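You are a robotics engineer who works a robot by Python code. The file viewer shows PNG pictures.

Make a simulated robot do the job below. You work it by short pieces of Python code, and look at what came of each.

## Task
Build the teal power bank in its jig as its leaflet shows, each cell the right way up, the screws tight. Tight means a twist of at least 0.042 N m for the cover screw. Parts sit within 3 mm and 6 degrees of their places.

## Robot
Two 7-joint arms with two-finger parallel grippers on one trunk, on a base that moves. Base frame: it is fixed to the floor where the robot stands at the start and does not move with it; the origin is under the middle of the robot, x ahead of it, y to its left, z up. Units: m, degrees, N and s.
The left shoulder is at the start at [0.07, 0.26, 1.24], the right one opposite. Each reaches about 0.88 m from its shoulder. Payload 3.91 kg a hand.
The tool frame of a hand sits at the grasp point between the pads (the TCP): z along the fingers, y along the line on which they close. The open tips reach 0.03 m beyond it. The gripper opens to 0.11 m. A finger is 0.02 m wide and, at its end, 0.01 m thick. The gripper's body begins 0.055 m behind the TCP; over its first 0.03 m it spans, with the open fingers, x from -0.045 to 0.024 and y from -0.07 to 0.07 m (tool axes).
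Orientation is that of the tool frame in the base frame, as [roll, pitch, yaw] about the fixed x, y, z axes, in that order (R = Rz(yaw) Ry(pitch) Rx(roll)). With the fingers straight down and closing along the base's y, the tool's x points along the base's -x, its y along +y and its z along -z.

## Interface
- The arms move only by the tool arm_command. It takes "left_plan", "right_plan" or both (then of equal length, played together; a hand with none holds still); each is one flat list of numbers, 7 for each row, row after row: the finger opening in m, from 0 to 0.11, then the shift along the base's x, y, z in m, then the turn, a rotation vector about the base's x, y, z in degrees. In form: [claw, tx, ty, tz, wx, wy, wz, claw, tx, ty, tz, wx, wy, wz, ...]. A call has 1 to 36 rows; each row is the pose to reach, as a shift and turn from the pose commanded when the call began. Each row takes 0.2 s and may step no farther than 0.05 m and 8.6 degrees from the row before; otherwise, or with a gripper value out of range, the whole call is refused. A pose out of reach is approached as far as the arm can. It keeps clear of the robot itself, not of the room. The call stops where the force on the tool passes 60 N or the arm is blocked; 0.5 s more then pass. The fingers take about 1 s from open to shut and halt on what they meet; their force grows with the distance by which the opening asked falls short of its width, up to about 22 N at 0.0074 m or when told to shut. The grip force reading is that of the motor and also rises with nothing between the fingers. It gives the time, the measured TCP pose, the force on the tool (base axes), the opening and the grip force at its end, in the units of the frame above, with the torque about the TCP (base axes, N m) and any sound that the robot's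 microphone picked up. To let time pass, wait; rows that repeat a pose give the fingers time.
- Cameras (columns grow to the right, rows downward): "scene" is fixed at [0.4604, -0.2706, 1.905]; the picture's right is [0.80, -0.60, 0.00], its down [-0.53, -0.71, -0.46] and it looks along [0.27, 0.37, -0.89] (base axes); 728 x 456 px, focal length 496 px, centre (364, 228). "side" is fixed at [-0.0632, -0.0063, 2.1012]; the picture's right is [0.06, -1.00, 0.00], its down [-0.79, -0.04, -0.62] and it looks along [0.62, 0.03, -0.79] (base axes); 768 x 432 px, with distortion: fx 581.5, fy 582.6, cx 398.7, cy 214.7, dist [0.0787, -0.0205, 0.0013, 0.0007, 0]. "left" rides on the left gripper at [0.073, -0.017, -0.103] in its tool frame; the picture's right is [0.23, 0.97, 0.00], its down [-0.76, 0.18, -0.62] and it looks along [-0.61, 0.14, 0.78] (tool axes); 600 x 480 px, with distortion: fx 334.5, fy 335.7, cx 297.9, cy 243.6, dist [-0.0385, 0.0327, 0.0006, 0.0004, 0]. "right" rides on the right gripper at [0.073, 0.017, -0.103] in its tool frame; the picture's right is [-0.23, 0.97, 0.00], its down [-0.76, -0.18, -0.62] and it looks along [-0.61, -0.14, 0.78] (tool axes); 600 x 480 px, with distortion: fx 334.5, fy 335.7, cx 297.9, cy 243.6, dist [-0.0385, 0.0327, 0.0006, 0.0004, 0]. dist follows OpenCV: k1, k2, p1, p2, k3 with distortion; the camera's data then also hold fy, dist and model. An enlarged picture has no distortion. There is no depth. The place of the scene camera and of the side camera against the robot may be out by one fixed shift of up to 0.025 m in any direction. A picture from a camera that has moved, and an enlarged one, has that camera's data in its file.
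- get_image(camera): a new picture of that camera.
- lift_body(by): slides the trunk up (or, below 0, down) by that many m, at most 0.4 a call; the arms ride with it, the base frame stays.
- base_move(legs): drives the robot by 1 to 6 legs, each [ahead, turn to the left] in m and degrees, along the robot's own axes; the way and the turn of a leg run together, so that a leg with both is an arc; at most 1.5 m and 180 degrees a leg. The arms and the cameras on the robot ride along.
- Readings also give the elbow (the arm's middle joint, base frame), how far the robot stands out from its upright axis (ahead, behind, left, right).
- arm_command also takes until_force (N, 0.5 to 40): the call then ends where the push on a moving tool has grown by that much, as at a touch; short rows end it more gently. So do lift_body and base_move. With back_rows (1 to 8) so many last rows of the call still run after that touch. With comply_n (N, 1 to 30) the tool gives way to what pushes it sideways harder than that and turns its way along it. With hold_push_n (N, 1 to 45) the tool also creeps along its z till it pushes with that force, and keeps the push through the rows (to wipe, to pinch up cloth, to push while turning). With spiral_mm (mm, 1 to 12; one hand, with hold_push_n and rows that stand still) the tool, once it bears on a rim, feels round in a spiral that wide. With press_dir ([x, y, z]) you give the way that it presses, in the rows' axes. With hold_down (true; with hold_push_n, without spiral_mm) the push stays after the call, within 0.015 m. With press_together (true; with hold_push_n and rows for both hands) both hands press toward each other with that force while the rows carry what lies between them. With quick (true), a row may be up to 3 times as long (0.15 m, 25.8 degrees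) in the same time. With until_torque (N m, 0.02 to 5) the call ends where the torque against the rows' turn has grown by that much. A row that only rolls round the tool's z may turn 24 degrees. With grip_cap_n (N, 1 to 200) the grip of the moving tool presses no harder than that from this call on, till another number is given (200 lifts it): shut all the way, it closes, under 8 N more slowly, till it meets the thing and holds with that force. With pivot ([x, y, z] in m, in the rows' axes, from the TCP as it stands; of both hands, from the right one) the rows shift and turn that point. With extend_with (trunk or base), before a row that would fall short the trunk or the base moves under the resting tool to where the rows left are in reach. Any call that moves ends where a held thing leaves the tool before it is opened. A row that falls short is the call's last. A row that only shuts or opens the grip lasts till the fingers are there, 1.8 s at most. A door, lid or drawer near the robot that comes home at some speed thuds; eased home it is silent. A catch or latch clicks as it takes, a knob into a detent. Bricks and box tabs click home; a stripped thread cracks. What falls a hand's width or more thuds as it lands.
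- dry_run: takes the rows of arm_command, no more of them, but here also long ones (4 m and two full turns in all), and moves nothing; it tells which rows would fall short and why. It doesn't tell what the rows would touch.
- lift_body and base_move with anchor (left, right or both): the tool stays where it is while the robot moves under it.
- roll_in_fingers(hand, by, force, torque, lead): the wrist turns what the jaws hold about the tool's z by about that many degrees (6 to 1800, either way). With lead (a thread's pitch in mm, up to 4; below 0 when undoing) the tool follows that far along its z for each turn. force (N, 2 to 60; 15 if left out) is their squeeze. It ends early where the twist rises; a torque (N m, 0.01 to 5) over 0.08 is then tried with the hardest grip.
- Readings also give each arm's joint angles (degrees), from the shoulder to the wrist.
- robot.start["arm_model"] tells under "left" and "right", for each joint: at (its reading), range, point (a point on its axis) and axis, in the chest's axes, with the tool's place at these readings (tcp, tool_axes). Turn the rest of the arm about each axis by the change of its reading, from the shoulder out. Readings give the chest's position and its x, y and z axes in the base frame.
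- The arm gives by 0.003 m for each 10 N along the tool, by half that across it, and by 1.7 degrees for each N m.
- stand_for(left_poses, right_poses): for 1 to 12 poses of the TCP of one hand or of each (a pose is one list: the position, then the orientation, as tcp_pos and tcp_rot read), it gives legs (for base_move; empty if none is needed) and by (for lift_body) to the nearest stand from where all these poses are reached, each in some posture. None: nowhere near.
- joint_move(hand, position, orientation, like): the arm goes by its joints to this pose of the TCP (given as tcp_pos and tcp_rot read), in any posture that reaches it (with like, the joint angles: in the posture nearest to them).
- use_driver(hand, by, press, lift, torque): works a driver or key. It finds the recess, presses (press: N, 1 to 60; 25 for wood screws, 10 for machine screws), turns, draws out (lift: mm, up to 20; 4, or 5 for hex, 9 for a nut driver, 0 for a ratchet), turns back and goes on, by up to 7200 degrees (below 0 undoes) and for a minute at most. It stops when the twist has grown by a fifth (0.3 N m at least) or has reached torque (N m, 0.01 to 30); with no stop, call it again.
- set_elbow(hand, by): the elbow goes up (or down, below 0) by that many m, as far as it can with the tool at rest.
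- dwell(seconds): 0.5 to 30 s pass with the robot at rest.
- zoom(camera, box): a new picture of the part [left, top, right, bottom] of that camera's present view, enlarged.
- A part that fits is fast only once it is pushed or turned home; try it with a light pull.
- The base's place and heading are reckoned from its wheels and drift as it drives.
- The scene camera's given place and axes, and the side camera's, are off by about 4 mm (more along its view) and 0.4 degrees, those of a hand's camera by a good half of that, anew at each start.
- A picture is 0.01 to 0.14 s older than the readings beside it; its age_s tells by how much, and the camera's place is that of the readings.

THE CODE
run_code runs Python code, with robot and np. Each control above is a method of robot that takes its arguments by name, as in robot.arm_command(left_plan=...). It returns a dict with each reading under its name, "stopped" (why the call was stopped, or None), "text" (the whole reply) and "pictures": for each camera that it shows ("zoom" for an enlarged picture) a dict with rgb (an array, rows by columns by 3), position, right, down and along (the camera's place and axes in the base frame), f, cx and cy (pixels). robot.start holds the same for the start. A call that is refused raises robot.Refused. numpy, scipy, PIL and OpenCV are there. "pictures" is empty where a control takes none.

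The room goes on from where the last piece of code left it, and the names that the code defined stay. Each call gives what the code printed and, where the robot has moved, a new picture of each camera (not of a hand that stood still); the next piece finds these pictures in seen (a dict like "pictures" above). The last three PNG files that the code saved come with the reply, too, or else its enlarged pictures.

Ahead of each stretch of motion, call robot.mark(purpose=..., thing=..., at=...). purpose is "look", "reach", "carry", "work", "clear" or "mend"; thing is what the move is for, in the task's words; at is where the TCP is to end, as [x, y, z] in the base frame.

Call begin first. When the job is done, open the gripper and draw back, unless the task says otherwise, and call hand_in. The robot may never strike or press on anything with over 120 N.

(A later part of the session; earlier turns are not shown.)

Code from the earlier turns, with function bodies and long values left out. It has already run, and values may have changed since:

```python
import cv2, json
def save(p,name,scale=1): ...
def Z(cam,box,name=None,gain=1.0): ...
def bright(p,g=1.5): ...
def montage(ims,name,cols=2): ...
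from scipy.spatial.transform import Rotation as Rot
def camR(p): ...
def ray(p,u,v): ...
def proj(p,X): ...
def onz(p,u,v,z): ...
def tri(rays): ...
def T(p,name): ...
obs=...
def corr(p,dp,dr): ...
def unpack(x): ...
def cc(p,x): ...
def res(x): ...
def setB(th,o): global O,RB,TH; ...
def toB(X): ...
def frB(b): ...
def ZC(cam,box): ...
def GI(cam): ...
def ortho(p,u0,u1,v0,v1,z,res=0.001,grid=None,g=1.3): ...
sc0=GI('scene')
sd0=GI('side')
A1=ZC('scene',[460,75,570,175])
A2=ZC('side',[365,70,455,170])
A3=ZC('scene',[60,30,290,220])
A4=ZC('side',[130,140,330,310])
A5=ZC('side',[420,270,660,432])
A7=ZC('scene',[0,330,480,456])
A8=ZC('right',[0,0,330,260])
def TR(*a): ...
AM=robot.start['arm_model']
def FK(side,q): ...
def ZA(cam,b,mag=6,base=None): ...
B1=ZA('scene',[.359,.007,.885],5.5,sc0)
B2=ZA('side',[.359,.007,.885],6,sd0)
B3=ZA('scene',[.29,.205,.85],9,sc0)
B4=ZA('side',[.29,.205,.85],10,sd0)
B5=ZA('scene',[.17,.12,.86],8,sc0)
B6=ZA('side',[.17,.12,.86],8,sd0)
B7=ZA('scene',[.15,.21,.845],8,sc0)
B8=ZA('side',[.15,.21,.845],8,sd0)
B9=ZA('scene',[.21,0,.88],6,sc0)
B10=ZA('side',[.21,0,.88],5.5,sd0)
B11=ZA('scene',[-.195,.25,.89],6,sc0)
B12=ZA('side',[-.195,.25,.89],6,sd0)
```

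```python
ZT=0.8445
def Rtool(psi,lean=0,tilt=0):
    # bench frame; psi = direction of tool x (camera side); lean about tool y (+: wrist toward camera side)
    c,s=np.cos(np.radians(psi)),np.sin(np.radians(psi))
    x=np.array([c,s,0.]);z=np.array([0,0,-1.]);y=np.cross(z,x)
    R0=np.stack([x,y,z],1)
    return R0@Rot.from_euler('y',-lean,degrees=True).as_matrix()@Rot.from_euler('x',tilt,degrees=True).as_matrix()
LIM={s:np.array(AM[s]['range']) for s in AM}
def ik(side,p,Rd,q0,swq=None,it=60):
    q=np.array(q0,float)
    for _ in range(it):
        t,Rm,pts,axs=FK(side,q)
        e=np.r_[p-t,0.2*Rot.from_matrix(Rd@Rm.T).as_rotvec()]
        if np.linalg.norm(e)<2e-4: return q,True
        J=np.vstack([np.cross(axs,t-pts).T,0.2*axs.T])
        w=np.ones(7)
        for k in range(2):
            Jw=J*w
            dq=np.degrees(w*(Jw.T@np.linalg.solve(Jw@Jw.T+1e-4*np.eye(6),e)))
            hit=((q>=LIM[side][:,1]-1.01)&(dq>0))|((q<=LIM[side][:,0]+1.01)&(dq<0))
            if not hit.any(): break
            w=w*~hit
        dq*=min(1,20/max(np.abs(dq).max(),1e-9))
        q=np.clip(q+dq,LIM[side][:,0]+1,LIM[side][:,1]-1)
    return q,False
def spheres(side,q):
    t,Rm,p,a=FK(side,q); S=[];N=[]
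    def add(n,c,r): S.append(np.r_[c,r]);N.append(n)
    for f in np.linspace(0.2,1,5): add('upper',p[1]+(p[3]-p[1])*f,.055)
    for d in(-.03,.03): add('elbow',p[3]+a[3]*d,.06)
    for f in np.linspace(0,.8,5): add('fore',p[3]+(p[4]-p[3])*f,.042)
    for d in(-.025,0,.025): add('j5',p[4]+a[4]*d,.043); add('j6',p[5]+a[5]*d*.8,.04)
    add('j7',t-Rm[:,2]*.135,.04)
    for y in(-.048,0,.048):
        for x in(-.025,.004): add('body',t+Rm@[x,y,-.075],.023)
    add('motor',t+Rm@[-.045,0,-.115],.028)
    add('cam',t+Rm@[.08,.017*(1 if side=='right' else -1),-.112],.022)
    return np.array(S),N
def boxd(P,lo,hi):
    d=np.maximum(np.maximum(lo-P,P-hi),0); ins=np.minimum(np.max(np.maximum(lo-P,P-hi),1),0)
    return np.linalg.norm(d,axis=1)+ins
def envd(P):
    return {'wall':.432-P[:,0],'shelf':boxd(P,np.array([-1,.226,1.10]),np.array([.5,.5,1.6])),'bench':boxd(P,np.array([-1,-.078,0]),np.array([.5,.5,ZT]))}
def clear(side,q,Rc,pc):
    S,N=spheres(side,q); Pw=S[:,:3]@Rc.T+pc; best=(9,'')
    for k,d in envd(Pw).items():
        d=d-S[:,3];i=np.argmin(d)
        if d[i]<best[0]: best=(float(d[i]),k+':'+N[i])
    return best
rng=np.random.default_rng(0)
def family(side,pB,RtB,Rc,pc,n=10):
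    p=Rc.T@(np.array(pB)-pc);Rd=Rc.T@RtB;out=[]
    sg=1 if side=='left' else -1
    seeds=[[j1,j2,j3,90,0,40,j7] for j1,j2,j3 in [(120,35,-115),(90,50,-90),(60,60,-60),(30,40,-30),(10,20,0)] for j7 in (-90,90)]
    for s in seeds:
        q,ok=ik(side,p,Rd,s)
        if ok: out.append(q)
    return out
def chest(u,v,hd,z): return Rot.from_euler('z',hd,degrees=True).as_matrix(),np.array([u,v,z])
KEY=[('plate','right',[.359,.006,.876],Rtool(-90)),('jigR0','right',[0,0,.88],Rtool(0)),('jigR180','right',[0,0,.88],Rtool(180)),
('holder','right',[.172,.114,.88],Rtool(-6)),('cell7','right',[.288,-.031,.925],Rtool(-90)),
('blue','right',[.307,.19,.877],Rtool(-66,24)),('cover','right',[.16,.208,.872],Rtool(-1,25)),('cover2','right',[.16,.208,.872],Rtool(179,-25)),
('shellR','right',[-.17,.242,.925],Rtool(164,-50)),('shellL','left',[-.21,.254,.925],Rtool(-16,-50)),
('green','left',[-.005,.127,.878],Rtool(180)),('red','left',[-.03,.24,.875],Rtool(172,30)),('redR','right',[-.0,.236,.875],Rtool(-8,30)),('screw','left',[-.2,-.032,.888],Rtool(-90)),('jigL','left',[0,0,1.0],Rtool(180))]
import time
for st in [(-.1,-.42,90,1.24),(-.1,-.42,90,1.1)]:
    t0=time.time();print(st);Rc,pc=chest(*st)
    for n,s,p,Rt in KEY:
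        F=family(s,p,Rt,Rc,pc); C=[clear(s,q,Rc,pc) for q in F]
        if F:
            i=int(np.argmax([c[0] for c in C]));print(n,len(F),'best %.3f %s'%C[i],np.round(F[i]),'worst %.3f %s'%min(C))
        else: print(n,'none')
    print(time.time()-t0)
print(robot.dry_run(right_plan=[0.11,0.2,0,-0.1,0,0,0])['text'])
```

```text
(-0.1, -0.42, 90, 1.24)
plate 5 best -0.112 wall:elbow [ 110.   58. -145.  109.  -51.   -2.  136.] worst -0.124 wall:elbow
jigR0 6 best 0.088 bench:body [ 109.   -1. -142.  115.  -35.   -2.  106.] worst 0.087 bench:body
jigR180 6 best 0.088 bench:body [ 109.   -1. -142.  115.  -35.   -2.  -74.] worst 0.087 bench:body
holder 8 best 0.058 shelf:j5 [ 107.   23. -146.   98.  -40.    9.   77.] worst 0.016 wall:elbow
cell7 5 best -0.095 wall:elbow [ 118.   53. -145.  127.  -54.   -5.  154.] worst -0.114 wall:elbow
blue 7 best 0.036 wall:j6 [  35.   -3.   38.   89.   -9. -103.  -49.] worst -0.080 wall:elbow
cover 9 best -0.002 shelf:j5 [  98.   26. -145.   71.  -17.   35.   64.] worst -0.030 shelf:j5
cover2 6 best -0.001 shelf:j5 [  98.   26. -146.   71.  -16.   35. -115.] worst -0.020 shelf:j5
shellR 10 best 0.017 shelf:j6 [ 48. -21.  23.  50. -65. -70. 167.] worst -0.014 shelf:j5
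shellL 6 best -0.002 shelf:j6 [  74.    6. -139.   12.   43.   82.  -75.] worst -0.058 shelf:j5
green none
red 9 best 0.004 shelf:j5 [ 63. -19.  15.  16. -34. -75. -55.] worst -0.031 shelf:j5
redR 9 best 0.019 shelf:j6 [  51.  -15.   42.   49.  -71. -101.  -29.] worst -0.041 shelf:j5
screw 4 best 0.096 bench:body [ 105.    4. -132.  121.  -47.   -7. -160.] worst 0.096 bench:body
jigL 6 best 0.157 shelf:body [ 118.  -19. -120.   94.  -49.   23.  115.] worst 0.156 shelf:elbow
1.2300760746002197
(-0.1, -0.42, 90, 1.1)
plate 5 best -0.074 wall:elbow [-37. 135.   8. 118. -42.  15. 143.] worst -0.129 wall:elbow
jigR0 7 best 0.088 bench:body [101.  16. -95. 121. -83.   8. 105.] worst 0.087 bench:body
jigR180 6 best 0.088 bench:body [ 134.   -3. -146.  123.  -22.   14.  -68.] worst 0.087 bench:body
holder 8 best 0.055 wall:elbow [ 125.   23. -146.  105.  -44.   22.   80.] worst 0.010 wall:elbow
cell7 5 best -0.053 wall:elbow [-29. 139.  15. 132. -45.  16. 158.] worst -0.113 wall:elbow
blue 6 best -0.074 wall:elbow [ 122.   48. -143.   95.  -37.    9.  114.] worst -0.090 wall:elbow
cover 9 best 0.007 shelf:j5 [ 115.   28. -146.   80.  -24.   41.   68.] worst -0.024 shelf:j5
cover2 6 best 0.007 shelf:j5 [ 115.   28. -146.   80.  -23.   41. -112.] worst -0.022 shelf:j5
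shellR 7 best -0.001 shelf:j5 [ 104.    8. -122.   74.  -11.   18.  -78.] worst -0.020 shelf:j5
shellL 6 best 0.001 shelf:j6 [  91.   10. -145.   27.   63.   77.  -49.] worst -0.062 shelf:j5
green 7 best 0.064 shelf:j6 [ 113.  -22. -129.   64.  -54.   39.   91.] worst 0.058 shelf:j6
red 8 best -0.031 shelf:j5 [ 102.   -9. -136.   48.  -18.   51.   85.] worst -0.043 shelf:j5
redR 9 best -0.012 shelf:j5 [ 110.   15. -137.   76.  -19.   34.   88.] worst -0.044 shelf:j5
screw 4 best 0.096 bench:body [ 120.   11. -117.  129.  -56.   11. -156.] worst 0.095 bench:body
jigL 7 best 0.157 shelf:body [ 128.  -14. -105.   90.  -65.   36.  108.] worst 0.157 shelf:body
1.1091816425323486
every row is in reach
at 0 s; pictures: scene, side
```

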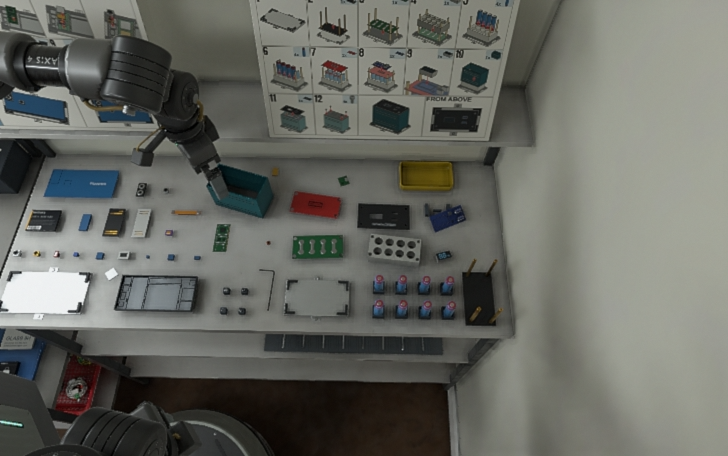

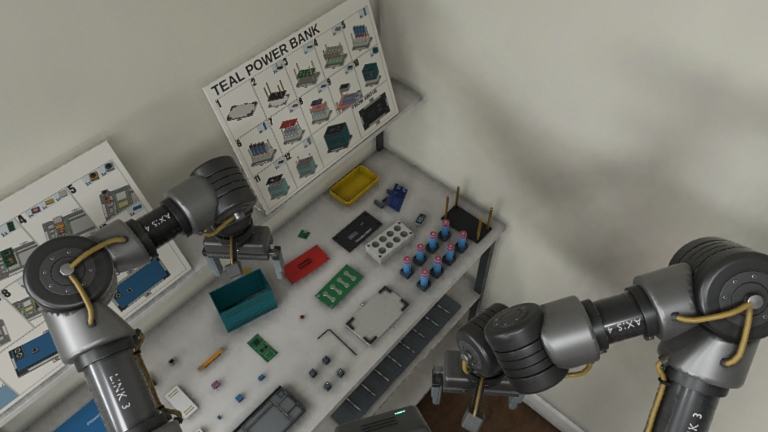

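```python
def rotm(a,t):
    c,s=np.cos(t),np.sin(t);x,y,z=a;C=1-c
    return np.array([[c+x*x*C,x*y*C-z*s,x*z*C+y*s],[y*x*C+z*s,c+y*y*C,y*z*C-x*s],[z*x*C-y*s,z*y*C+x*s,c+z*z*C]])
_M={s:(np.array(AM[s]['point']),np.array([np.array(a)/np.linalg.norm(a) for a in AM[s]['axis']]),np.array(AM[s]['at']),np.array(AM[s]['tcp']),np.array(AM[s]['tool_axes']).T) for s in AM}
def FK(side,q):
    Pp,Aa,at,tc,Ta=_M[side]; Rm=np.eye(3); t=np.zeros(3); pts=np.zeros((7,3));axs=np.zeros((7,3))
    d=np.radians(np.asarray(q)-at)
    for i in range(7):
        p=Pp[i]; pts[i]=Rm@p+t; axs[i]=Rm@Aa[i]
        Ri=rotm(Aa[i],d[i]); t=Rm@(p-Ri@p)+t; Rm=Rm@Ri
    return Rm@tc+t, Rm@Ta, pts, axs
def jac(side,q):
    t,Rm,pts,axs=FK(side,q); return np.vstack([np.cross(axs,t-pts).T,0.2*axs.T])
def sweep(side,p,Rd,q,step=8,n=25):
    out=[q]
    for sg in(1,-1):
        qq=q.copy();prev=None
        for k in range(n):
            nv=np.linalg.svd(jac(side,qq))[2][-1]
            if prev is None: nv=nv*sg*np.sign(nv[np.argmax(np.abs(nv))])
            elif nv@prev<0: nv=-nv
            prev=nv; q2=qq+nv*step
            if (q2<LIM[side][:,0]+2).any() or (q2>LIM[side][:,1]-2).any():
                viol=((q2<LIM[side][:,0]+2)&(nv<0))|((q2>LIM[side][:,1]-2)&(nv>0))
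                if viol.any(): break
            q2,ok=ik(side,p,Rd,q2,it=6)
            if not ok: break
            qq=q2; out=out+[qq] if sg>0 else [qq]+out
    return out
def fam(side,pB,RtB,Rc,pc,step=8):
    p=Rc.T@(np.array(pB)-pc);Rd=Rc.T@RtB
    for s in [[110,30,-120,90,-50,20,j7] for j7 in(90,-90)]+[[80,50,-80,80,-40,60,j7] for j7 in(90,-90)]:
        q,ok=ik(side,p,Rd,s,it=40)
        if ok: return sweep(side,p,Rd,q,step)
    return []
KEY2=[('plate','right',[.359,.006,.876],Rtool(-90)),('cell7','right',[.288,-.031,.925],Rtool(-120)),('jigR','right',[-.04,0,1.02],Rtool(-120)),
('blue','right',[.307,.19,.877],Rtool(-66,24)),('cover','right',[.16,.208,.872],Rtool(179,-30)),('coverL','left',[.136,.208,.872],Rtool(179,30)),
('shellR','right',[-.17,.242,.925],Rtool(164,-50)),('shellL','left',[-.21,.254,.925],Rtool(164,50)),
('red','left',[-.03,.24,.875],Rtool(172,35)),('redR','right',[-.0,.236,.875],Rtool(172,-35)),('screw','left',[-.2,-.032,.888],Rtool(-120)),('jigL','left',[0.04,0,1.02],Rtool(-120))]
def evalst(u,v,hd,zs=(1.0,1.15,1.3)):
    o=[]
    for n,s,p,Rt in KEY2:
        b=(-.999,0)
        for z in zs:
            Rc,pc=chest(u,v,hd,z)
            for q in fam(s,p,Rt,Rc,pc,12):
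                c=clear(s,q,Rc,pc)[0]
                if c>b[0]: b=(c,z)
        o.append('%4d/%.2f'%(b[0]*1e3,b[1]))
    print('%5.2f %5.2f %3d'%(u,v,hd),' '.join(o))
print(' '*15,' '.join('%9s'%k[0] for k in KEY2))
t0=time.time()
for st in [(-.2,-.41,90),(-.15,-.41,75),(-.1,-.41,65),(-.05,-.41,55),(-.2,-.41,75),(-.15,-.41,60),(-.1,-.41,50)]:
    evalst(*st)
print(time.time()-t0)
for uv in [(410,900-479),(380,880-479),(300,866-479),(350,870-479)]:
    print([np.linalg.norm(onz(A7,*uv,z)[:2]) for z in (0.2,.3,.4)])
```

```text
plate     cell7      jigR      blue     cover    coverL    shellR    shellL       red      redR     screw      jigL
-0.20 -0.41  90  -32/1.30  -42/1.30  157/1.15   34/1.30   14/1.00 -999/0.00   18/1.30    0/1.00   -4/1.00   28/1.30   95/1.30 -999/0.00
-0.15 -0.41  75  -35/1.00  -25/1.00  157/1.30   38/1.30   16/1.30    6/1.00   11/1.00  -34/1.00   21/1.30   29/1.15   95/1.15  157/1.15
-0.10 -0.41  65  -28/1.00  -49/1.00  157/1.00   42/1.30   16/1.00   25/1.30 -999/0.00  -46/1.00  -32/1.30   19/1.00 -999/0.00  157/1.00
-0.05 -0.41  55  -14/1.00    4/1.15 -999/0.00   44/1.00 -999/0.00  -23/1.00 -999/0.00  -57/1.30  -39/1.15 -999/0.00 -999/0.00  157/1.00
-0.20 -0.41  75   -2/1.00   15/1.00  157/1.30   42/1.30   16/1.00 -999/0.00   16/1.30  -29/1.00  -27/1.00   28/1.15   95/1.15  157/1.15
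-0.15 -0.41  60    2/1.00   47/1.00  157/1.00   44/1.00 -999/0.00   25/1.30 -999/0.00  -45/1.00  -31/1.30 -999/0.00   11/1.30  157/1.00
-0.10 -0.41  50    2/1.30   36/1.00 -999/0.00   42/1.15 -999/0.00  -23/1.30 -999/0.00  -55/1.30  -39/1.00 -999/0.00 -999/0.00  157/1.00
5.023150444030762
[np.float64(0.32282336715494914), np.float64(0.33118607137166306), np.float64(0.3404074736244494)]
[np.float64(0.3062179624773484), np.float64(0.3110603236131975), np.float64(0.31758212441729894)]
[np.float64(0.27641320761334376), np.float64(0.2669307103795246), np.float64(0.26145076134790407)]
[np.float64(0.2912376893723396), np.float64(0.2916491234724257), np.float64(0.294651522312701)]
at 0 s; pictures: none, as the robot has not moved
```

```python
ST=robot.start
def chestW(r): return np.array(r['chest axes']).T,np.array(r['chest position'])
def overlay(p,side,r,g=1.5):
    im=bright(p,g).copy(); Rc,pc=chestW(r); S,N=spheres(side,r[side+'_joint angles'])
    W=S[:,:3]@Rc.T+pc; px=proj(p,W); dep=(W-p['position'])@p['along']
    for (u,v),rr,dd in zip(px,S[:,3],dep):
        if abs(u)<5000 and abs(v)<5000: cv2.circle(im,(int(u),int(v)),int(rr*p['f']/dd),(0,255,0),1)
    return im
A9=ZC('scene',[80,380,300,456])
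im=bright(A9,1.6).copy()
for z,col in((.2,(255,0,0)),(.3,(0,255,0)),(.4,(0,0,255))):
    a=np.linspace(0,2*np.pi,200);px=proj(A9,np.stack([.284*np.cos(a),.284*np.sin(a),a*0+z],1))
    cv2.polylines(im,[px.astype(np.int32)],False,col,1)
montage([overlay(A3,'left',ST),overlay(A4,'left',ST),overlay(A5,'right',ST),im],'a.png')
def show(st,names,zs=(1.0,1.24,1.4),K=None):
    for n,s,p,Rt in (K or KEY2):
        if names and n not in names: continue
        for z in zs:
            Rc,pc=chest(*st,z);F=fam(s,p,Rt,Rc,pc,8)
            if not F: print(n,z,'none');continue
            idx=sorted(set(np.linspace(0,len(F)-1,4).astype(int)))
            print(n,z,len(F),' | '.join('%s %d %s'%(np.round(F[i]).astype(int).tolist(),clear(s,F[i],Rc,pc)[0]*1e3,clear(s,F[i],Rc,pc)[1]) for i in idx))
show((-.24,-.42,75),['plate','cell7','cover','shellR','redR','jigL'])
```

```text
plate 1.0 3 [130, 39, -143, 78, -71, 34, 106] 2 wall:body | [128, 41, -138, 77, -75, 32, 104] 2 wall:body | [125, 42, -133, 76, -80, 29, 102] 2 wall:body
plate 1.24 10 [102, 41, -142, 76, -48, 18, 113] 2 wall:body | [95, 45, -125, 73, -60, 12, 105] 2 wall:body | [87, 47, -108, 70, -71, 5, 99] 2 wall:body | [79, 48, -90, 67, -80, -4, 94] 0 wall:j5
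plate 1.4 28 [78, 32, -141, 53, -34, 21, 112] 2 wall:body | [63, 36, -92, 40, -62, -1, 80] 1 wall:body | [50, 33, -39, 32, -71, -37, 53] -23 wall:j5 | [37, 24, 9, 41, -61, -75, 23] -2 wall:j5
cell7 1.0 4 [142, 39, -145, 98, -69, 36, 151] 53 wall:elbow | [140, 41, -140, 97, -74, 34, 150] 46 wall:elbow | [138, 42, -134, 96, -78, 32, 148] 39 wall:elbow | [135, 44, -129, 95, -83, 30, 147] 34 wall:elbow
cell7 1.24 8 [112, 44, -141, 99, -53, 10, 156] 16 wall:elbow | [107, 48, -130, 98, -61, 7, 153] 7 wall:elbow | [100, 50, -118, 97, -69, 4, 151] 3 wall:elbow | [90, 53, -101, 95, -80, -1, 147] 2 wall:elbow
cell7 1.4 14 [89, 38, -142, 84, -38, 5, 153] 36 wall:elbow | [80, 44, -119, 81, -53, -2, 143] 26 wall:elbow | [68, 47, -95, 78, -66, -10, 135] 27 wall:elbow | [53, 45, -65, 74, -80, -23, 126] 30 wall:elbow
cover 1.0 none
cover 1.24 none
cover 1.4 none
shellR 1.0 24 [94, -8, -50, 25, -81, 7, -145] -6 shelf:j5 | [98, -1, -81, 46, -61, 30, -120] 1 shelf:j6 | [108, 2, -113, 59, -21, 42, -88] 3 shelf:j6 | [115, -3, -144, 59, 23, 42, -56] 11 shelf:j6
shellR 1.24 7 [70, -14, 3, 3, -61, -41, 156] 18 shelf:j6 | [65, -14, 9, 12, -62, -49, 157] 18 shelf:j6 | [62, -16, 17, 19, -61, -59, 154] 18 shelf:j6 | [59, -19, 26, 25, -57, -68, 148] 18 shelf:j6
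shellR 1.4 none
redR 1.0 18 [98, -12, -141, 5, -67, 88, -149] -2 shelf:j5 | [104, -2, -121, 26, -64, 66, -143] -2 shelf:j5 | [108, 5, -128, 46, -36, 62, -115] 15 shelf:j5 | [112, 6, -144, 52, -1, 63, -88] 17 shelf:j6
redR 1.24 9 [76, -9, -135, 5, -34, 69, -131] 9 shelf:j5 | [79, -5, -130, 16, -34, 62, -131] 5 shelf:j5 | [82, 0, -134, 28, -21, 58, -118] 10 shelf:j5 | [84, 1, -143, 32, -5, 57, -104] 16 shelf:j5
redR 1.4 none
jigL 1.0 none
jigL 1.24 none
jigL 1.4 none
at 0 s; pictures: a.png
```

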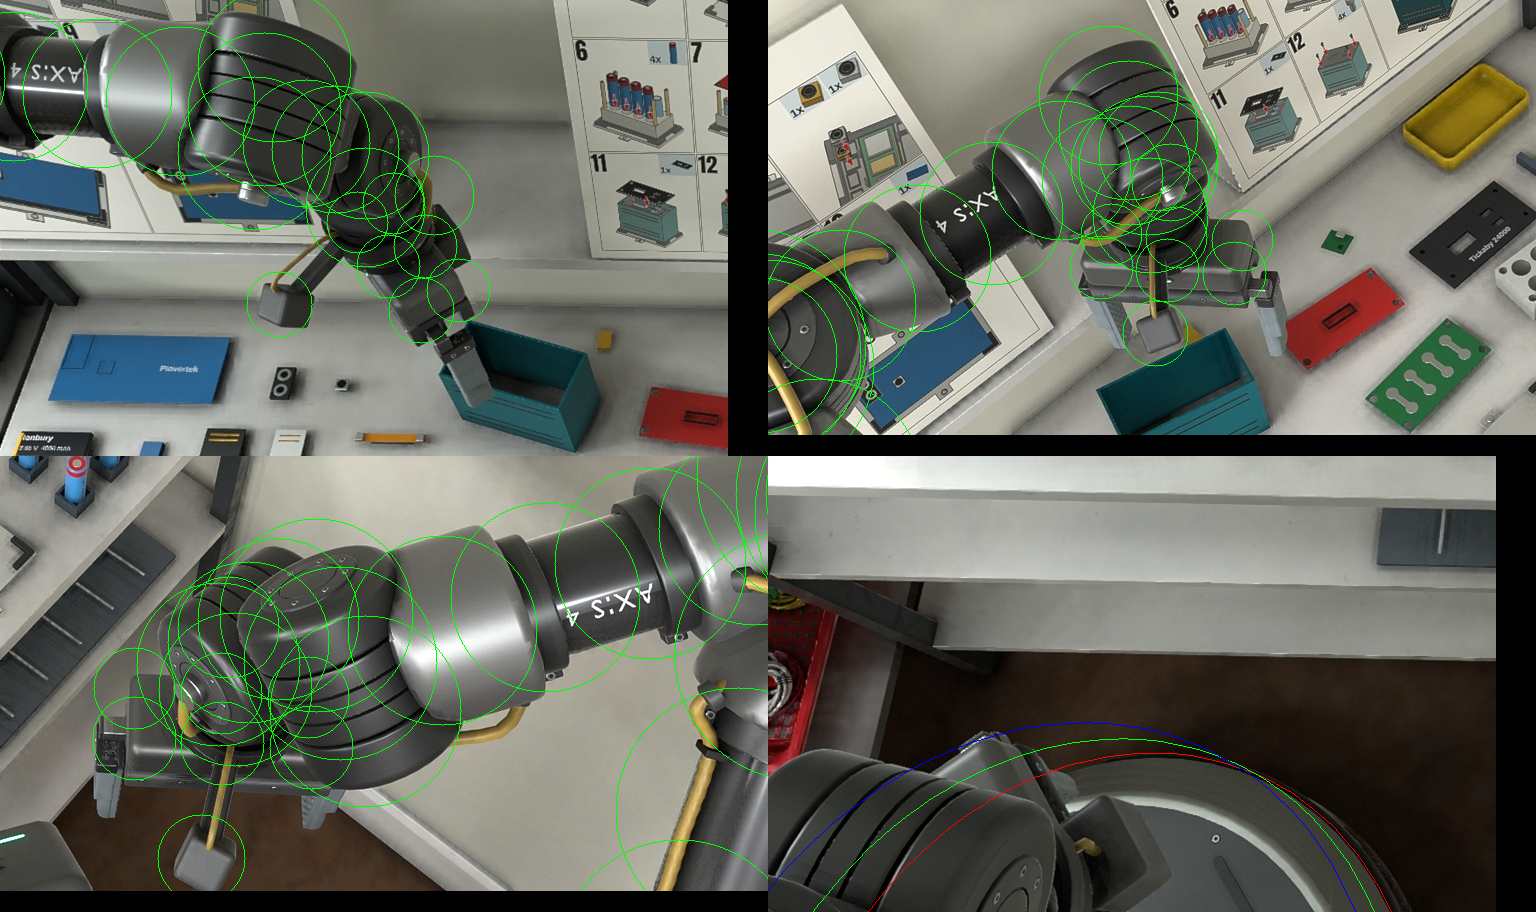

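```python
def fam(side,pB,RtB,Rc,pc,step=8):
    p=Rc.T@(np.array(pB)-pc);Rd=Rc.T@RtB
    for b in ([110,30,-120,90,-50,20],[80,50,-80,80,-40,60],[110,-15,-120,70,-40,40],[60,-10,-20,50,-60,-30]):
        for j7 in (90,-90,0):
            q,ok=ik(side,p,Rd,b+[j7],it=30)
            if ok: return sweep(side,p,Rd,q,step)
    return []
KA=[('plate','right',[.359,.006,.876],Rtool(-90)),('cell7','right',[.288,-.031,.925],Rtool(-120)),('cell3up','right',[.288,.024,1.0],Rtool(-120)),
('jigR0','right',[0,0,1.0],Rtool(0)),('jigR180','right',[0,0,1.0],Rtool(180)),('jigRcell','right',[-.038,-.012,1.03],Rtool(-90)),
('greenR','right',[-.005,.127,.878],Rtool(181)),('greenL','left',[-.005,.127,.878],Rtool(181)),('holder','right',[.172,.114,.88],Rtool(174)),('jigL','left',[0.038,.012,1.03],Rtool(-90)),('jigL180','left',[0,0,1.0],Rtool(180))]
def evalK(K,u,v,hd,zs=(1.05,1.24)):
    for z in zs:
        o=[];Rc,pc=chest(u,v,hd,z)
        for n,s,p,Rt in K:
            F=fam(s,p,Rt,Rc,pc,8);C=[clear(s,q,Rc,pc)[0]*1e3 for q in F]
            o.append('%4d:%4d/%2d'%(min(C),max(C),len(F)) if F else '    none    ')
        print('%5.2f %5.2f %3d %.2f'%(u,v,hd,z),' '.join(o))
print(' '*20,' '.join('%12s'%k[0] for k in KA))
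for st in [(-.15,-.40,60),(-.18,-.40,62),(-.2,-.40,65),(-.2,-.40,58),(-.15,-.45,66),(-.17,-.44,64)]: evalK(KA,*st)
KB=[('blue','right',[.307,.19,.877],Rtool(-66,24)),('disp','right',[.285,.105,.877],Rtool(-75,0)),('cover','right',[.165,.208,.872],Rtool(179,-35)),
('shellR','right',[-.17,.242,.925],Rtool(164,-55)),('redR','right',[-.0,.236,.875],Rtool(172,-35)),('redL','left',[-.035,.24,.875],Rtool(172,35)),('screwL','left',[-.2,-.032,.888],Rtool(-90)),('screwR','right',[-.2,-.032,.888],Rtool(-90)),('postL','left',[0.053,-.022,.98],Rtool(-90)),('postR','right',[-0.053,.022,.98],Rtool(-90))]
print(' '*20,' '.join('%12s'%k[0] for k in KB))
for st in [(-.15,-.40,75),(-.15,-.40,85),(-.18,-.40,80),(-.18,-.40,90),(-.2,-.40,85)]: evalK(KB,*st,zs=(1.05,1.15,1.24))
```

```text
plate        cell7      cell3up        jigR0      jigR180     jigRcell       greenR       greenL       holder         jigL      jigL180
-0.15 -0.40  60 1.05  -23:   2/ 7  -17:  20/ 6   41:  66/ 7  156: 156/14  156: 156/14  164: 165/ 4     none       17:  55/10   59:  65/ 9   94: 141/12   69: 156/12
-0.15 -0.40  60 1.24  -24: -10/10  -35:  -9/ 8   -3:  28/ 8  156: 156/ 9  156: 156/ 9  164: 164/ 1     none       12:  32/10   57:  65/12   40: 140/11   26: 123/11
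-0.18 -0.40  62 1.05   -5:   2/ 7   -2:  44/ 7   57:  66/ 6  156: 156/14  156: 156/14  164: 165/ 4   50:  54/ 6   35:  56/10   59:  65/ 9  118: 141/13   87: 156/13
-0.18 -0.40  62 1.24   -6:   2/10  -21:  12/ 9   10:  41/ 8  156: 156/11  156: 156/11  164: 164/ 1     none       25:  50/10   57:  63/11   61: 141/11   44: 137/11
-0.20 -0.40  65 1.05    1:   2/ 6    3:  39/ 6   60:  66/ 6  156: 156/13  156: 156/13  164: 165/ 4   51:  60/10   54:  60/10   59:  63/ 8  140: 141/13  108: 156/13
-0.20 -0.40  65 1.24   -2:   2/11  -14:   9/ 9   14:  45/ 8  156: 156/11  156: 156/11  165: 165/ 1   39:  57/11   23:  56/11   57:  63/11   85: 141/11   65: 156/12
-0.20 -0.40  58 1.05    1:   2/ 6   27:  66/ 7   66:  66/ 6  156: 156/14  156: 156/14  164: 165/ 6     none       28:  55/ 9   58:  63/ 8  110: 141/12   78: 156/13
-0.20 -0.40  58 1.24    0:   2/11    7:  37/ 9   43:  66/ 8  156: 156/11  156: 156/11  165: 165/ 4     none       20:  41/10   56:  62/12   54: 141/11   37: 129/11
-0.15 -0.45  66 1.05  -12:   2/ 7  -10:  32/ 7   57:  66/ 6  156: 156/13  156: 156/13  164: 165/ 5     none       57:  62/ 9   58:  64/ 8  140: 141/11  137: 156/12
-0.15 -0.45  66 1.24  -12:   0/10  -27:  -2/ 8    9:  35/ 8  156: 156/11  156: 156/11  164: 165/ 3     none       26:  58/10   57:  57/ 1  106: 141/11   91: 156/11
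-0.17 -0.44  64 1.05    1:   2/ 7    5:  47/ 7   66:  66/ 6  156: 156/13  156: 156/13  164: 165/ 5     none       56:  62/ 9   58:  63/ 8  140: 141/11  126: 156/12
-0.17 -0.44  64 1.24   -1:   2/11  -12:  18/ 9   24:  50/ 8  156: 156/11  156: 156/11  164: 165/ 4     none       25:  58/11   57:  75/26   97: 141/11   81: 156/11
                             blue         disp        cover       shellR         redR         redL       screwL       screwR        postL        postR
-0.15 -0.40  75 1.05  -25:  -7/13    6:  35/ 7  -11:  23/14    1:  21/27  -28:  11/18  -46: -35/17   82:  95/10   95:  95/ 4  157: 175/11  131: 131/ 6
-0.15 -0.40  75 1.15  -27: -10/16    0:  21/ 8  -13:  22/13    2:  21/29   -4:  -4/ 1  -47: -38/19   51:  95/10     none      123: 175/ 9  131: 131/ 6
-0.15 -0.40  75 1.24  -22:  -2/23    6:  25/10   -3:  23/13    3:  18/23   18:  26/10  -49: -31/23   50:  65/ 9     none      113: 150/ 8  131: 131/ 5
-0.15 -0.40  85 1.05  -52: -34/13  -20:  -1/ 5  -12:  20/13   -3:   9/23  -33:   0/16  -47: -28/18   95:  95/13   95:  95/10     none      131: 131/ 8
-0.15 -0.40  85 1.15  -54: -41/15  -29:  -6/ 8  -19:  14/15   -1:   6/26  -33:  -9/18  -51:  10/32   94:  95/11   95:  95/ 7     none      131: 131/11
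-0.15 -0.40  85 1.24  -44: -19/20  -22:   0/10  -18:  10/13   23:  23/ 1  -32: -11/21  -50: -35/17   93:  95/10   95:  95/ 7     none      131: 131/ 9
-0.18 -0.40  80 1.05  -15:   1/13   11:  33/ 6  -10:  23/12    0:  17/24  -29:   6/16  -48: -30/18   87:  95/13   95:  95/10     none      131: 131/ 5
-0.18 -0.40  80 1.15  -17:  -1/17    4:  26/ 8  -15:  21/13    1:  12/26  -32:  -1/18  -49: -35/22   72:  95/11   95:  95/ 7     none      131: 131/ 6
-0.18 -0.40  80 1.24  -19:   1/21   11:  31/11  -13:  18/11   23:  23/ 2  -33: -33/ 1  -53: -37/22   73:  95/10   95:  95/ 7     none      131: 131/ 4
-0.18 -0.40  90 1.05  -35: -26/12  -10:   0/ 4  -12:  16/12   -5:   6/22  -33:  -4/15  -38: -18/13   95:  95/14   95:  95/13     none      131: 131/ 9
-0.18 -0.40  90 1.15  -37: -27/17  -17:  -3/ 7  -19:  10/14   -3:   4/23  -33: -12/17  -40: -26/10   95:  95/12   95:  95/10     none      131: 131/11
-0.18 -0.40  90 1.24  -28: -13/21  -11:   3/10  -20:   8/14    0:  11/26  -33: -16/19  -22: -22/ 1   95:  95/11   95:  95/ 9     none      130: 131/10
-0.20 -0.40  85 1.05   -9:   0/12   15:  27/ 4  -11:  20/11   -2:  13/22  -31:   2/16  -49: -25/17   95:  95/14   95:  95/13     none      131: 131/ 4
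-0.20 -0.40  85 1.15  -11:  -2/16    6:  21/ 7  -18:  15/13    0:   7/24  -32:  -5/17  -48: -30/15   95:  95/12   95:  95/10     none      131: 131/ 5
-0.20 -0.40  85 1.24  -16:   6/21   13:  27/10  -14:  14/11    2:  17/28  -31:  -9/20  -42: -31/ 9   95:  95/11   95:  95/ 9     none      131: 131/ 4
at 0 s; pictures: none, as the robot has not moved
```

```python
def tipP(tip,Rt): return np.array(tip)-Rt[:,2]*0.03
def K_(n,s,tip,Rt): return (n,s,tipP(tip,Rt),Rt)
KB=[K_('blue','right',[.302,.2,.85],Rtool(-66,24)),K_('cover45','right',[.148,.208,.852],Rtool(-1,45)),K_('coverL45','left',[.148,.208,.852],Rtool(179,45)),K_('coverDrag','right',[.148,.25,.85],Rtool(-90,35)),
K_('shell55','right',[-.19,.248,.905],Rtool(164,-55)),K_('shell65','right',[-.19,.248,.905],Rtool(164,-65)),K_('shell75','right',[-.19,.248,.905],Rtool(164,-75)),
K_('red45','right',[-.017,.238,.853],Rtool(172,-45)),K_('red55','right',[-.017,.238,.853],Rtool(172,-55)),K_('red62','right',[-.017,.238,.853],Rtool(172,-62)),K_('jig55','right',[0,0,.97],Rtool(180,-55))]
print(' '*20,' '.join('%12s'%k[0] for k in KB))
for st in [(-.2,-.39,62),(-.2,-.39,70),(-.2,-.39,78),(-.22,-.39,72),(-.22,-.39,80),(-.25,-.39,80)]: evalK(KB,*st,zs=(1.05,1.15,1.24))
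```

```text
blue      cover45     coverL45    coverDrag      shell55      shell65      shell75        red45        red55        red62        jig55
-0.20 -0.39  62 1.05   27:  44/19     none       -8:  -1/22   53:  53/20   16:  25/15   38:  40/22   26:  26/24   42:  42/ 1   25:  25/ 1    8:   8/18    3:  56/20
-0.20 -0.39  62 1.15    7:  44/18     none      -10:  29/32   42:  53/32   16:  20/10   40:  40/18   26:  26/19   38:  38/ 1     none         none        2:  39/19
-0.20 -0.39  62 1.24   41:  44/13     none      -10:  29/32   53:  53/31     none         none         none         none         none         none       10:  37/18
-0.20 -0.39  70 1.05   16:  40/13   18:  29/17   -6:  29/31   53:  53/16    5:  25/27   38:  40/28   10:  26/30  -12:  38/23    9:  25/26    8:   8/27  -16:  28/20
-0.20 -0.39  70 1.15   -9:  36/18   26:  29/18   -6:  29/31   16:  53/32    6:  22/28   32:  40/27   26:  26/27   42:  42/ 7   15:  25/21    8:   8/26  -16:  21/20
-0.20 -0.39  70 1.24  -12:  42/30     none       -7:  29/31   53:  53/31   22:  26/ 4   14:  40/24   26:  26/27    7:  34/13   25:  25/14     none       -9:  19/19
-0.20 -0.39  78 1.05    0:  16/13  -17:  29/18   -7:   9/26   53:  53/14    2:  20/23    1:  40/25  -31:  26/27   -6:  26/18   18:  25/21    8:   8/22  -30:   0/20
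-0.20 -0.39  78 1.15   -4:  12/17  -14:  29/20   -5:   5/17   53:  53/18    3:  14/25   38:  40/27   26:  26/30  -13:  20/20    8:  25/23    8:   8/22  -31:  -2/20
-0.20 -0.39  78 1.24  -17:  16/21    4:  29/14    8:  10/ 4   53:  53/31   25:  25/ 1   40:  40/ 5   26:  26/24  -18:  20/18    6:  25/20    8:   8/28  -24:  12/20
-0.22 -0.39  72 1.05   13:  44/14   14:  29/15   -6:  29/31   53:  53/16    5:  23/24   31:  40/27    0:  26/28  -12:  37/19    4:  25/28    8:   8/28   -6:  25/19
-0.22 -0.39  72 1.15   -6:  43/18   23:  29/20   -6:  29/30   48:  53/22    6:  21/28   34:  40/29   26:  26/27  -16:  31/21   10:  25/22    8:   8/29   -7:  19/19
-0.22 -0.39  72 1.24  -10:  43/30     none       -5:   2/15   53:  53/31    3:  19/23   21:  40/23   26:  26/24    0:  32/15   25:  25/18    8:   8/ 8   -1:  31/19
-0.22 -0.39  80 1.05   13:  23/12  -18:  29/17   10:  15/ 5   53:  53/14    1:  19/22   -5:  40/25  -39:  26/27   -6:  26/18   21:  25/20    8:   8/22  -19:   0/19
-0.22 -0.39  80 1.15   -2:  20/16  -16:  29/19     none       53:  53/18    3:  14/24   38:  40/26   21:  26/29  -11:  19/19    9:  25/21    8:   8/22  -20:   9/20
-0.22 -0.39  80 1.24  -16:  28/22    2:  29/14     none       49:  53/30    5:  15/27   40:  40/ 1   26:  26/24  -17:  19/18    7:  25/18    8:   8/28  -14:  14/19
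-0.25 -0.39  80 1.05   19:  44/12   -9:  29/15     none       53:  53/15    2:  21/22    0:  40/24  -36:  26/26   -7:  29/18   17:  25/20    8:   8/22    2:  19/19
-0.25 -0.39  80 1.15    0:  44/16   -5:  29/16     none       53:  53/19    4:  16/23   38:  40/26   24:  26/28  -14:  22/19    6:  25/20    8:   8/21    1:  25/20
-0.25 -0.39  80 1.24  -12:  42/29   18:  29/16     none       52:  53/30    6:  16/27   31:  40/25   26:  26/25  -16:  22/17    8:  25/19    8:   8/26    7:  31/19
at 0 s; pictures: none, as the robot has not moved
```

```python
def Rz_x(z,x):
    z=np.array(z,float);z/=np.linalg.norm(z);x=np.array(x,float);x-=z*(x@z);x/=np.linalg.norm(x)
    return np.stack([x,np.cross(z,x),z],1)
hd=np.radians(65);fw=np.array([np.cos(hd),np.sin(hd),0]);lf=np.array([-np.sin(hd),np.cos(hd),0]);up=np.array([0,0,1.])
Hc=np.array([0.0,-0.02,1.07])
KH=[('Rh_xup','right',Hc-lf*.04,Rz_x(lf,up)),('Rh_xback','right',Hc-lf*.04,Rz_x(lf,-fw)),('Rh_xdn','right',Hc-lf*.04,Rz_x(lf,-up)),('Lh_xup','left',Hc+lf*.04,Rz_x(-lf,up)),('Lh_xback','left',Hc+lf*.04,Rz_x(-lf,-fw)),('Lh_xdn','left',Hc+lf*.04,Rz_x(-lf,-up))]
show((-.21,-.395,65),None,zs=(1.08,),K=KH)
print(' '*20,' '.join('%12s'%k[0] for k in KA)); evalK(KA,-.21,-.395,65,zs=(1.0,1.08,1.15))
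print(' '*20,' '.join('%12s'%k[0] for k in KB)); evalK(KB,-.21,-.395,65,zs=(1.0,1.08,1.15))
LAST=dict(robot.start)
def upd(r):
    for k,v in r.items():
        if k not in('pictures',): LAST[k]=v
    return r
def poseW(h,r=None):
    r=r or LAST
    return np.array(r[h+'_tcp_pos']),Rot.from_euler('xyz',r[h+'_tcp_rot'],degrees=True).as_matrix()
def poseB(h,r=None):
    p,Rm=poseW(h,r); return toB(p),RB.T@Rm
def angs(Rm):
    psi=np.degrees(np.arctan2(-Rm[0,1],Rm[1,1]))+180
    psi=(psi+180)%360-180
    e=Rot.from_matrix(Rtool(psi).T@Rm).as_euler('YXZ',degrees=True)
    return np.array([psi,-e[0],e[1]])
def chestB(r=None):
    Rc,pc=chestW(r or LAST); return RB.T@Rc,toB(pc)
def st(*hs):
    for h in hs or('left','right'):
        p,Rm=poseB(h); c=clear(h,LAST[h+'_joint angles'],*chestB())
        print(h,'tcp',np.round(p*1e3,1),'tip',np.round((p+Rm[:,2]*.03)*1e3,1),'psi/lean/tilt',np.round(angs(Rm),2),'w',LAST[h+'_width'],'g',LAST[h+'_grip_force'],'F',LAST[h+'_ft_force'],'M',LAST[h+'_moment'],'\n   q',LAST[h+'_joint angles'],'clr %.3f %s'%c)
    print('   t',LAST['time'],'stopped',LAST['stopped'],'chest',np.round(chestB()[1],3))
WID={'left':.11,'right':.11}
def path(h,wps,n=None,v=.04,w=7.,ease=True):
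    p0,R0=poseB(h); Ps=[p0];Rs=[R0];Ws=[WID[h]]
    for wp in wps:
        Ps.append(np.array(wp[0],float) if wp[0] is not None else Ps[-1]);Rs.append(wp[1] if len(wp)>1 and wp[1] is not None else Rs[-1]);Ws.append(wp[2] if len(wp)>2 and wp[2] is not None else Ws[-1])
    L=[max(np.linalg.norm(Ps[i+1]-Ps[i])/(wps[i][3] if len(wps[i])>3 else v),np.degrees(Rot.from_matrix(Rs[i+1]@Rs[i].T).magnitude())/w,1e-3) for i in range(len(wps))]
    cs=np.r_[0,np.cumsum(L)]
    N=n or int(np.ceil(cs[-1]+(1.5 if ease and cs[-1]>1 else 0)))
    wt=np.ones(N)
    if ease and N>=3: wt[0]=.5;wt[-1]=.35;wt[-2]=.75
    s=np.cumsum(wt)/wt.sum()*cs[-1]; out=[]
    for x in s:
        i=min(np.searchsorted(cs,x,'left')-1,len(L)-1);i=max(i,0);f=min((x-cs[i])/L[i],1)
        Rm=Rot.from_rotvec(Rot.from_matrix(Rs[i+1]@Rs[i].T).as_rotvec()*f).as_matrix()@Rs[i]
        out.append((Ps[i]+(Ps[i+1]-Ps[i])*f,Rm,Ws[i]+(Ws[i+1]-Ws[i])*f))
    return out
def rows(h,pa):
    p0,R0=poseB(h); o=[]
    for p,Rm,wd in pa:
        o+=[float(np.clip(wd,0,.11))]+list(map(float,RB@(p-p0)))+list(map(float,RB@Rot.from_matrix(Rm@R0.T).as_rotvec(degrees=True)))
    return o
def sim(h,pa,verbose=False):
    Rc,pc=chestB(); q=np.array(LAST[h+'_joint angles']); worst=(9,'',0);bad=[]
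    for i,(p,Rm,_) in enumerate(pa):
        q,ok=ik(h,Rc.T@(p-pc),Rc.T@Rm,q); c=clear(h,q,Rc,pc)
        if not ok: bad.append(i)
        if c[0]<worst[0]: worst=(round(c[0],3),c[1],i)
        if verbose: print(i,np.round(q),c)
    print('sim',h,len(pa),'rows, worst',worst,'end q',np.round(q),'unreached',bad)
def plan(left=None,right=None,**kw):
    d={h:path(h,x,**kw) for h,x in(('left',left),('right',right)) if x}
    N=max(len(x) for x in d.values())
    if len(d)==2:
        kw=dict(kw);kw['n']=N; d={h:path(h,x,**kw) for h,x in(('left',left),('right',right))}
    return d
def check(d):
    for h in d: sim(h,d[h])
    print('dry:',robot.dry_run(**{h+'_plan':rows(h,d[h]) for h in d})['text'])
def run(d,hold=0,**kw):
    d={h:d[h]+[d[h][-1]]*hold for h in d}
    r=upd(robot.arm_command(**{h+'_plan':rows(h,d[h]) for h in d},**kw))
    for h in d: WID[h]=d[h][-1][2]
    if r['stopped']: print('STOPPED:',r['stopped'])
    for k in r:
        if 'sound' in k or 'heard' in k: print(k,r[k])
    return r
def mark(purpose,thing,b): robot.mark(purpose=purpose,thing=thing,at=[float(x) for x in frB(np.array(b,float))])
st()
```

```text
Rh_xup 1.08 27 [121, 44, -142, 129, 36, 15, -90] -31 wall:elbow | [93, 55, -96, 129, 4, 16, -91] -51 wall:elbow | [59, 46, -44, 129, -31, 16, -93] -35 wall:elbow | [45, 18, -1, 128, -78, 14, -95] 70 wall:elbow
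Rh_xback 1.08 none
Rh_xdn 1.08 27 [121, 44, -142, 129, 36, 15, 90] -31 wall:elbow | [92, 55, -96, 129, 4, 16, 89] -50 wall:elbow | [59, 46, -44, 129, -31, 16, 87] -35 wall:elbow | [45, 18, -1, 128, -78, 14, 85] 70 wall:elbow
Lh_xup 1.08 27 [120, 31, -143, 127, 43, 6, -89] 32 shelf:elbow | [95, 44, -99, 128, 7, 7, -91] 21 shelf:elbow | [62, 37, -49, 128, -32, 6, -94] 21 bench:elbow | [47, 9, -6, 127, -79, 3, -96] -62 bench:elbow
Lh_xback 1.08 none
Lh_xdn 1.08 27 [120, 31, -143, 127, 43, 6, 91] 32 shelf:elbow | [95, 44, -99, 128, 7, 7, 89] 21 shelf:elbow | [63, 37, -49, 128, -32, 6, 86] 21 bench:elbow | [47, 9, -6, 127, -79, 3, 83] -62 bench:elbow
                            plate        cell7      cell3up        jigR0      jigR180     jigRcell       greenR       greenL       holder         jigL      jigL180
-0.21 -0.40  65 1.00    1:   2/ 5   21:  58/ 6   66:  66/ 4  156: 156/12  156: 156/12  164: 165/ 5   51:  61/11   53:  60/10   59:  63/ 7  140: 141/14  139: 156/13
-0.21 -0.40  65 1.08    1:   2/ 7    0:  38/ 7   52:  66/ 6  156: 156/12  156: 156/12  165: 165/ 2   51:  60/11   53:  59/10   59:  64/ 8  134: 141/13   98: 156/13
-0.21 -0.40  65 1.15    0:   2/ 8   -9:  27/ 8   31:  63/ 7  156: 156/12  156: 156/12  164: 164/ 1   48:  59/11   42:  57/10   59:  64/ 9  103: 141/13   80: 156/12
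                             blue      cover45     coverL45    coverDrag      shell55      shell65      shell75        red45        red55        red62        jig55
-0.21 -0.40  65 1.00   40:  44/14     none       -7:   0/23   53:  53/17   14:  26/21   29:  40/27   26:  26/31   20:  40/19   24:  25/26    8:   8/25    8:  55/20
-0.21 -0.40  65 1.08    1:  44/19     none       -7:  29/33   53:  53/21    9:  25/21   26:  40/25   26:  26/27   42:  42/ 3   25:  25/22    8:   8/19    3:  46/19
-0.21 -0.40  65 1.15  -10:  44/30     none       -7:  29/32   36:  53/32   12:  23/18   28:  40/21   26:  26/24   39:  40/ 3   25:  25/13     none        3:  39/19
left tcp [-199.  151. 1141.] tip [-199.  151. 1111.] psi/lean/tilt [-142.    -0.1    0. ] w 0.1098 g 0.0 F [-1.0, 0.0, 0.3] M [-0.02, 0.0, 0.01] 
   q [123.9, 35.7, -116.7, 92.2, -83.6, 26.7, 141.5] clr -0.002 shelf:body
right tcp [-132.6 -338.2 1195.5] tip [-132.7 -338.1 1165.5] psi/lean/tilt [-142.     0.1   -0.2] w 0.1103 g 0.0 F [-0.4, 0.0, -0.5] M [0.0, 0.01, -0.02] 
   q [137.1, 18.7, -90.0, 138.3, -61.9, 39.4, -140.1] clr 0.316 wall:elbow
   t 0.0 stopped None chest [-0.431 -0.441  1.24 ]
at 0 s; pictures: none, as the robot has not moved
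```

```python
pL=toB([0.37,0.17,1.141]); 
d=plan(left=[(pL,Rtool(153),.085)]); check(d)
mark('reach','green board',pL)
r=run(d); st(); print(r['text'])
```

```text
sim left 11 rows, worst (0.01, 'shelf:body', 0) end q [ 128.   28. -100.  136.  -71.   29.  135.] unreached []
dry: every row is in reach
left tcp [-244.3  -79.5 1140.2] tip [-244.2  -79.4 1110.2] psi/lean/tilt [152.8  -0.   -0.2] w 0.0852 g 0.2 F [0.0, -1.0, -0.5] M [-0.04, -0.02, -0.02] 
   q [133.6, 26.8, -108.1, 135.7, -63.6, 28.4, 134.2] clr 0.068 shelf:elbow
right tcp [-132.4 -338.3 1195.4] tip [-132.5 -338.2 1165.4] psi/lean/tilt [-142.     0.    -0.3] w 0.1103 g 0.1 F [-0.1, 0.3, 0.7] M [0.03, 0.0, -0.03] 
   q [137.1, 18.7, -90.1, 138.3, -61.9, 39.4, -140.2] clr 0.316 wall:elbow
   t 2.6 stopped None chest [-0.431 -0.441  1.24 ]
time: 2.6
left_tcp_pos: [0.3697, 0.1704, 1.1402]
left_tcp_rot: [179.8, 0.0, 114.8]
left_ft_force: [0.0, -1.0, -0.5]
left_moment: [-0.04, -0.02, -0.02]
left_width: 0.0852
left_grip_force: 0.2
left_joint angles: [133.6, 26.8, -108.1, 135.7, -63.6, 28.4, 134.2]
left_elbow: [0.3355, 0.4074, 1.4745]
right_tcp_pos: [0.2985, -0.1025, 1.1954]
right_tcp_rot: [179.7, 0.0, 180.0]
right_ft_force: [-0.1, 0.3, 0.7]
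right_moment: [0.03, 0.0, -0.03]
right_width: 0.1103
right_grip_force: 0.1
right_joint angles: [137.1, 18.7, -90.1, 138.3, -61.9, 39.4, -140.2]
right_elbow: [0.3201, -0.3519, 1.5113]
left joints allow a turn about the tool's z of: [300.0, -30.0]
trunk travel left (down, up): [-0.75, 0.19]
robot x, y, heading: [-0.0022, -0.0017, -0.0]
stands out: [0.431, 0.284, 0.477, 0.42]
chest position: [-0.0, 0.0003, 1.2402]
chest axes: [[1.0, 0.0, -0.0001], [0.0, 1.0, 0.0002], [0.0001, -0.0002, 1.0]]
at 3 s; pictures: scene, left, side
```

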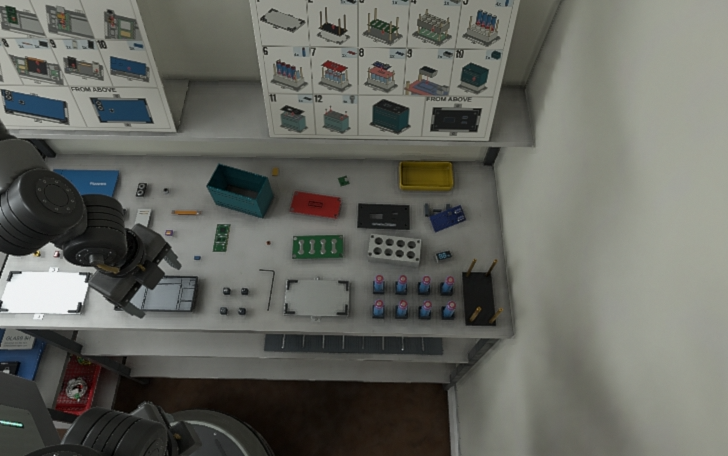

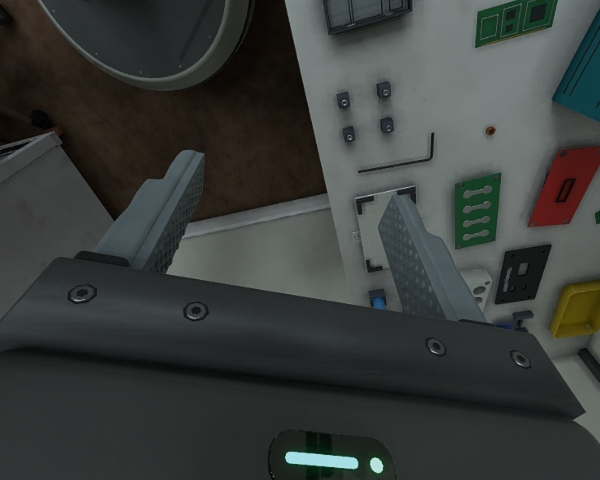

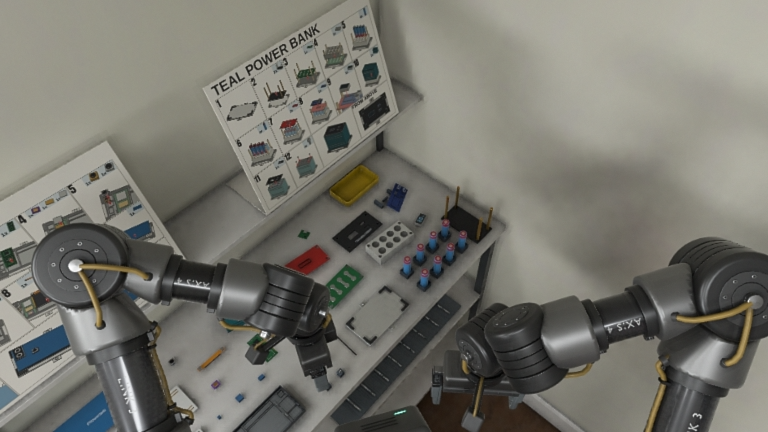

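```python
L5=T(Z('left',[320,60,520,220]),'left'); L6=T(Z('left',[430,120,600,256]),'left'); L7=T(Z('left',[450,0,600,120]),'left')
rb=toB([LAST['robot x, y, heading'][0],LAST['robot x, y, heading'][1],0])
tg=np.array([-.21,-.395,0]); dv=tg-rb; a1=np.degrees(np.arctan2(dv[1],dv[0])); dist=np.linalg.norm(dv)
legs=[[0,float(a1-38)],[float(dist),0],[0,float(65-a1)]]; print(legs)
mark('reach','base plate',[0.008,-0.168,1.075])
r=upd(robot.base_move(legs=legs)); print(r['stopped'],r['robot x, y, heading'])
if not r['stopped']:
    r=upd(robot.lift_body(by=-0.13))
st()
```

```text
[[0, -25.510918196697546], [0.22676410823515772, 0], [0, 52.510918196697546]]
None [0.1996, -0.0956, 28.3]
left tcp [-222.1   16.4 1011.4] tip [-222.1   16.5  981.4] psi/lean/tilt [-178.6    0.1   -0.2] w 0.0852 g 0.1 F [-0.3, 0.4, 0.2] M [0.0, -0.03, 0.01] 
   q [133.3, 26.9, -108.3, 135.7, -63.5, 28.1, 134.2] clr 0.074 shelf:elbow
right tcp [   3.1 -160.  1066.8] tip [   3.  -159.9 1036.8] psi/lean/tilt [-113.5    0.1   -0.3] w 0.1103 g 0.1 F [0.4, -0.2, -1.3] M [0.0, -0.05, 0.03] 
   q [136.8, 18.7, -90.0, 138.7, -61.9, 39.0, -139.9] clr 0.124 wall:elbow
   t 10.4 stopped None chest [-0.212 -0.392  1.112]
at 10 s; pictures: scene, right, left, side, 071_zoom.png, 072_zoom.png, 073_zoom.png
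```

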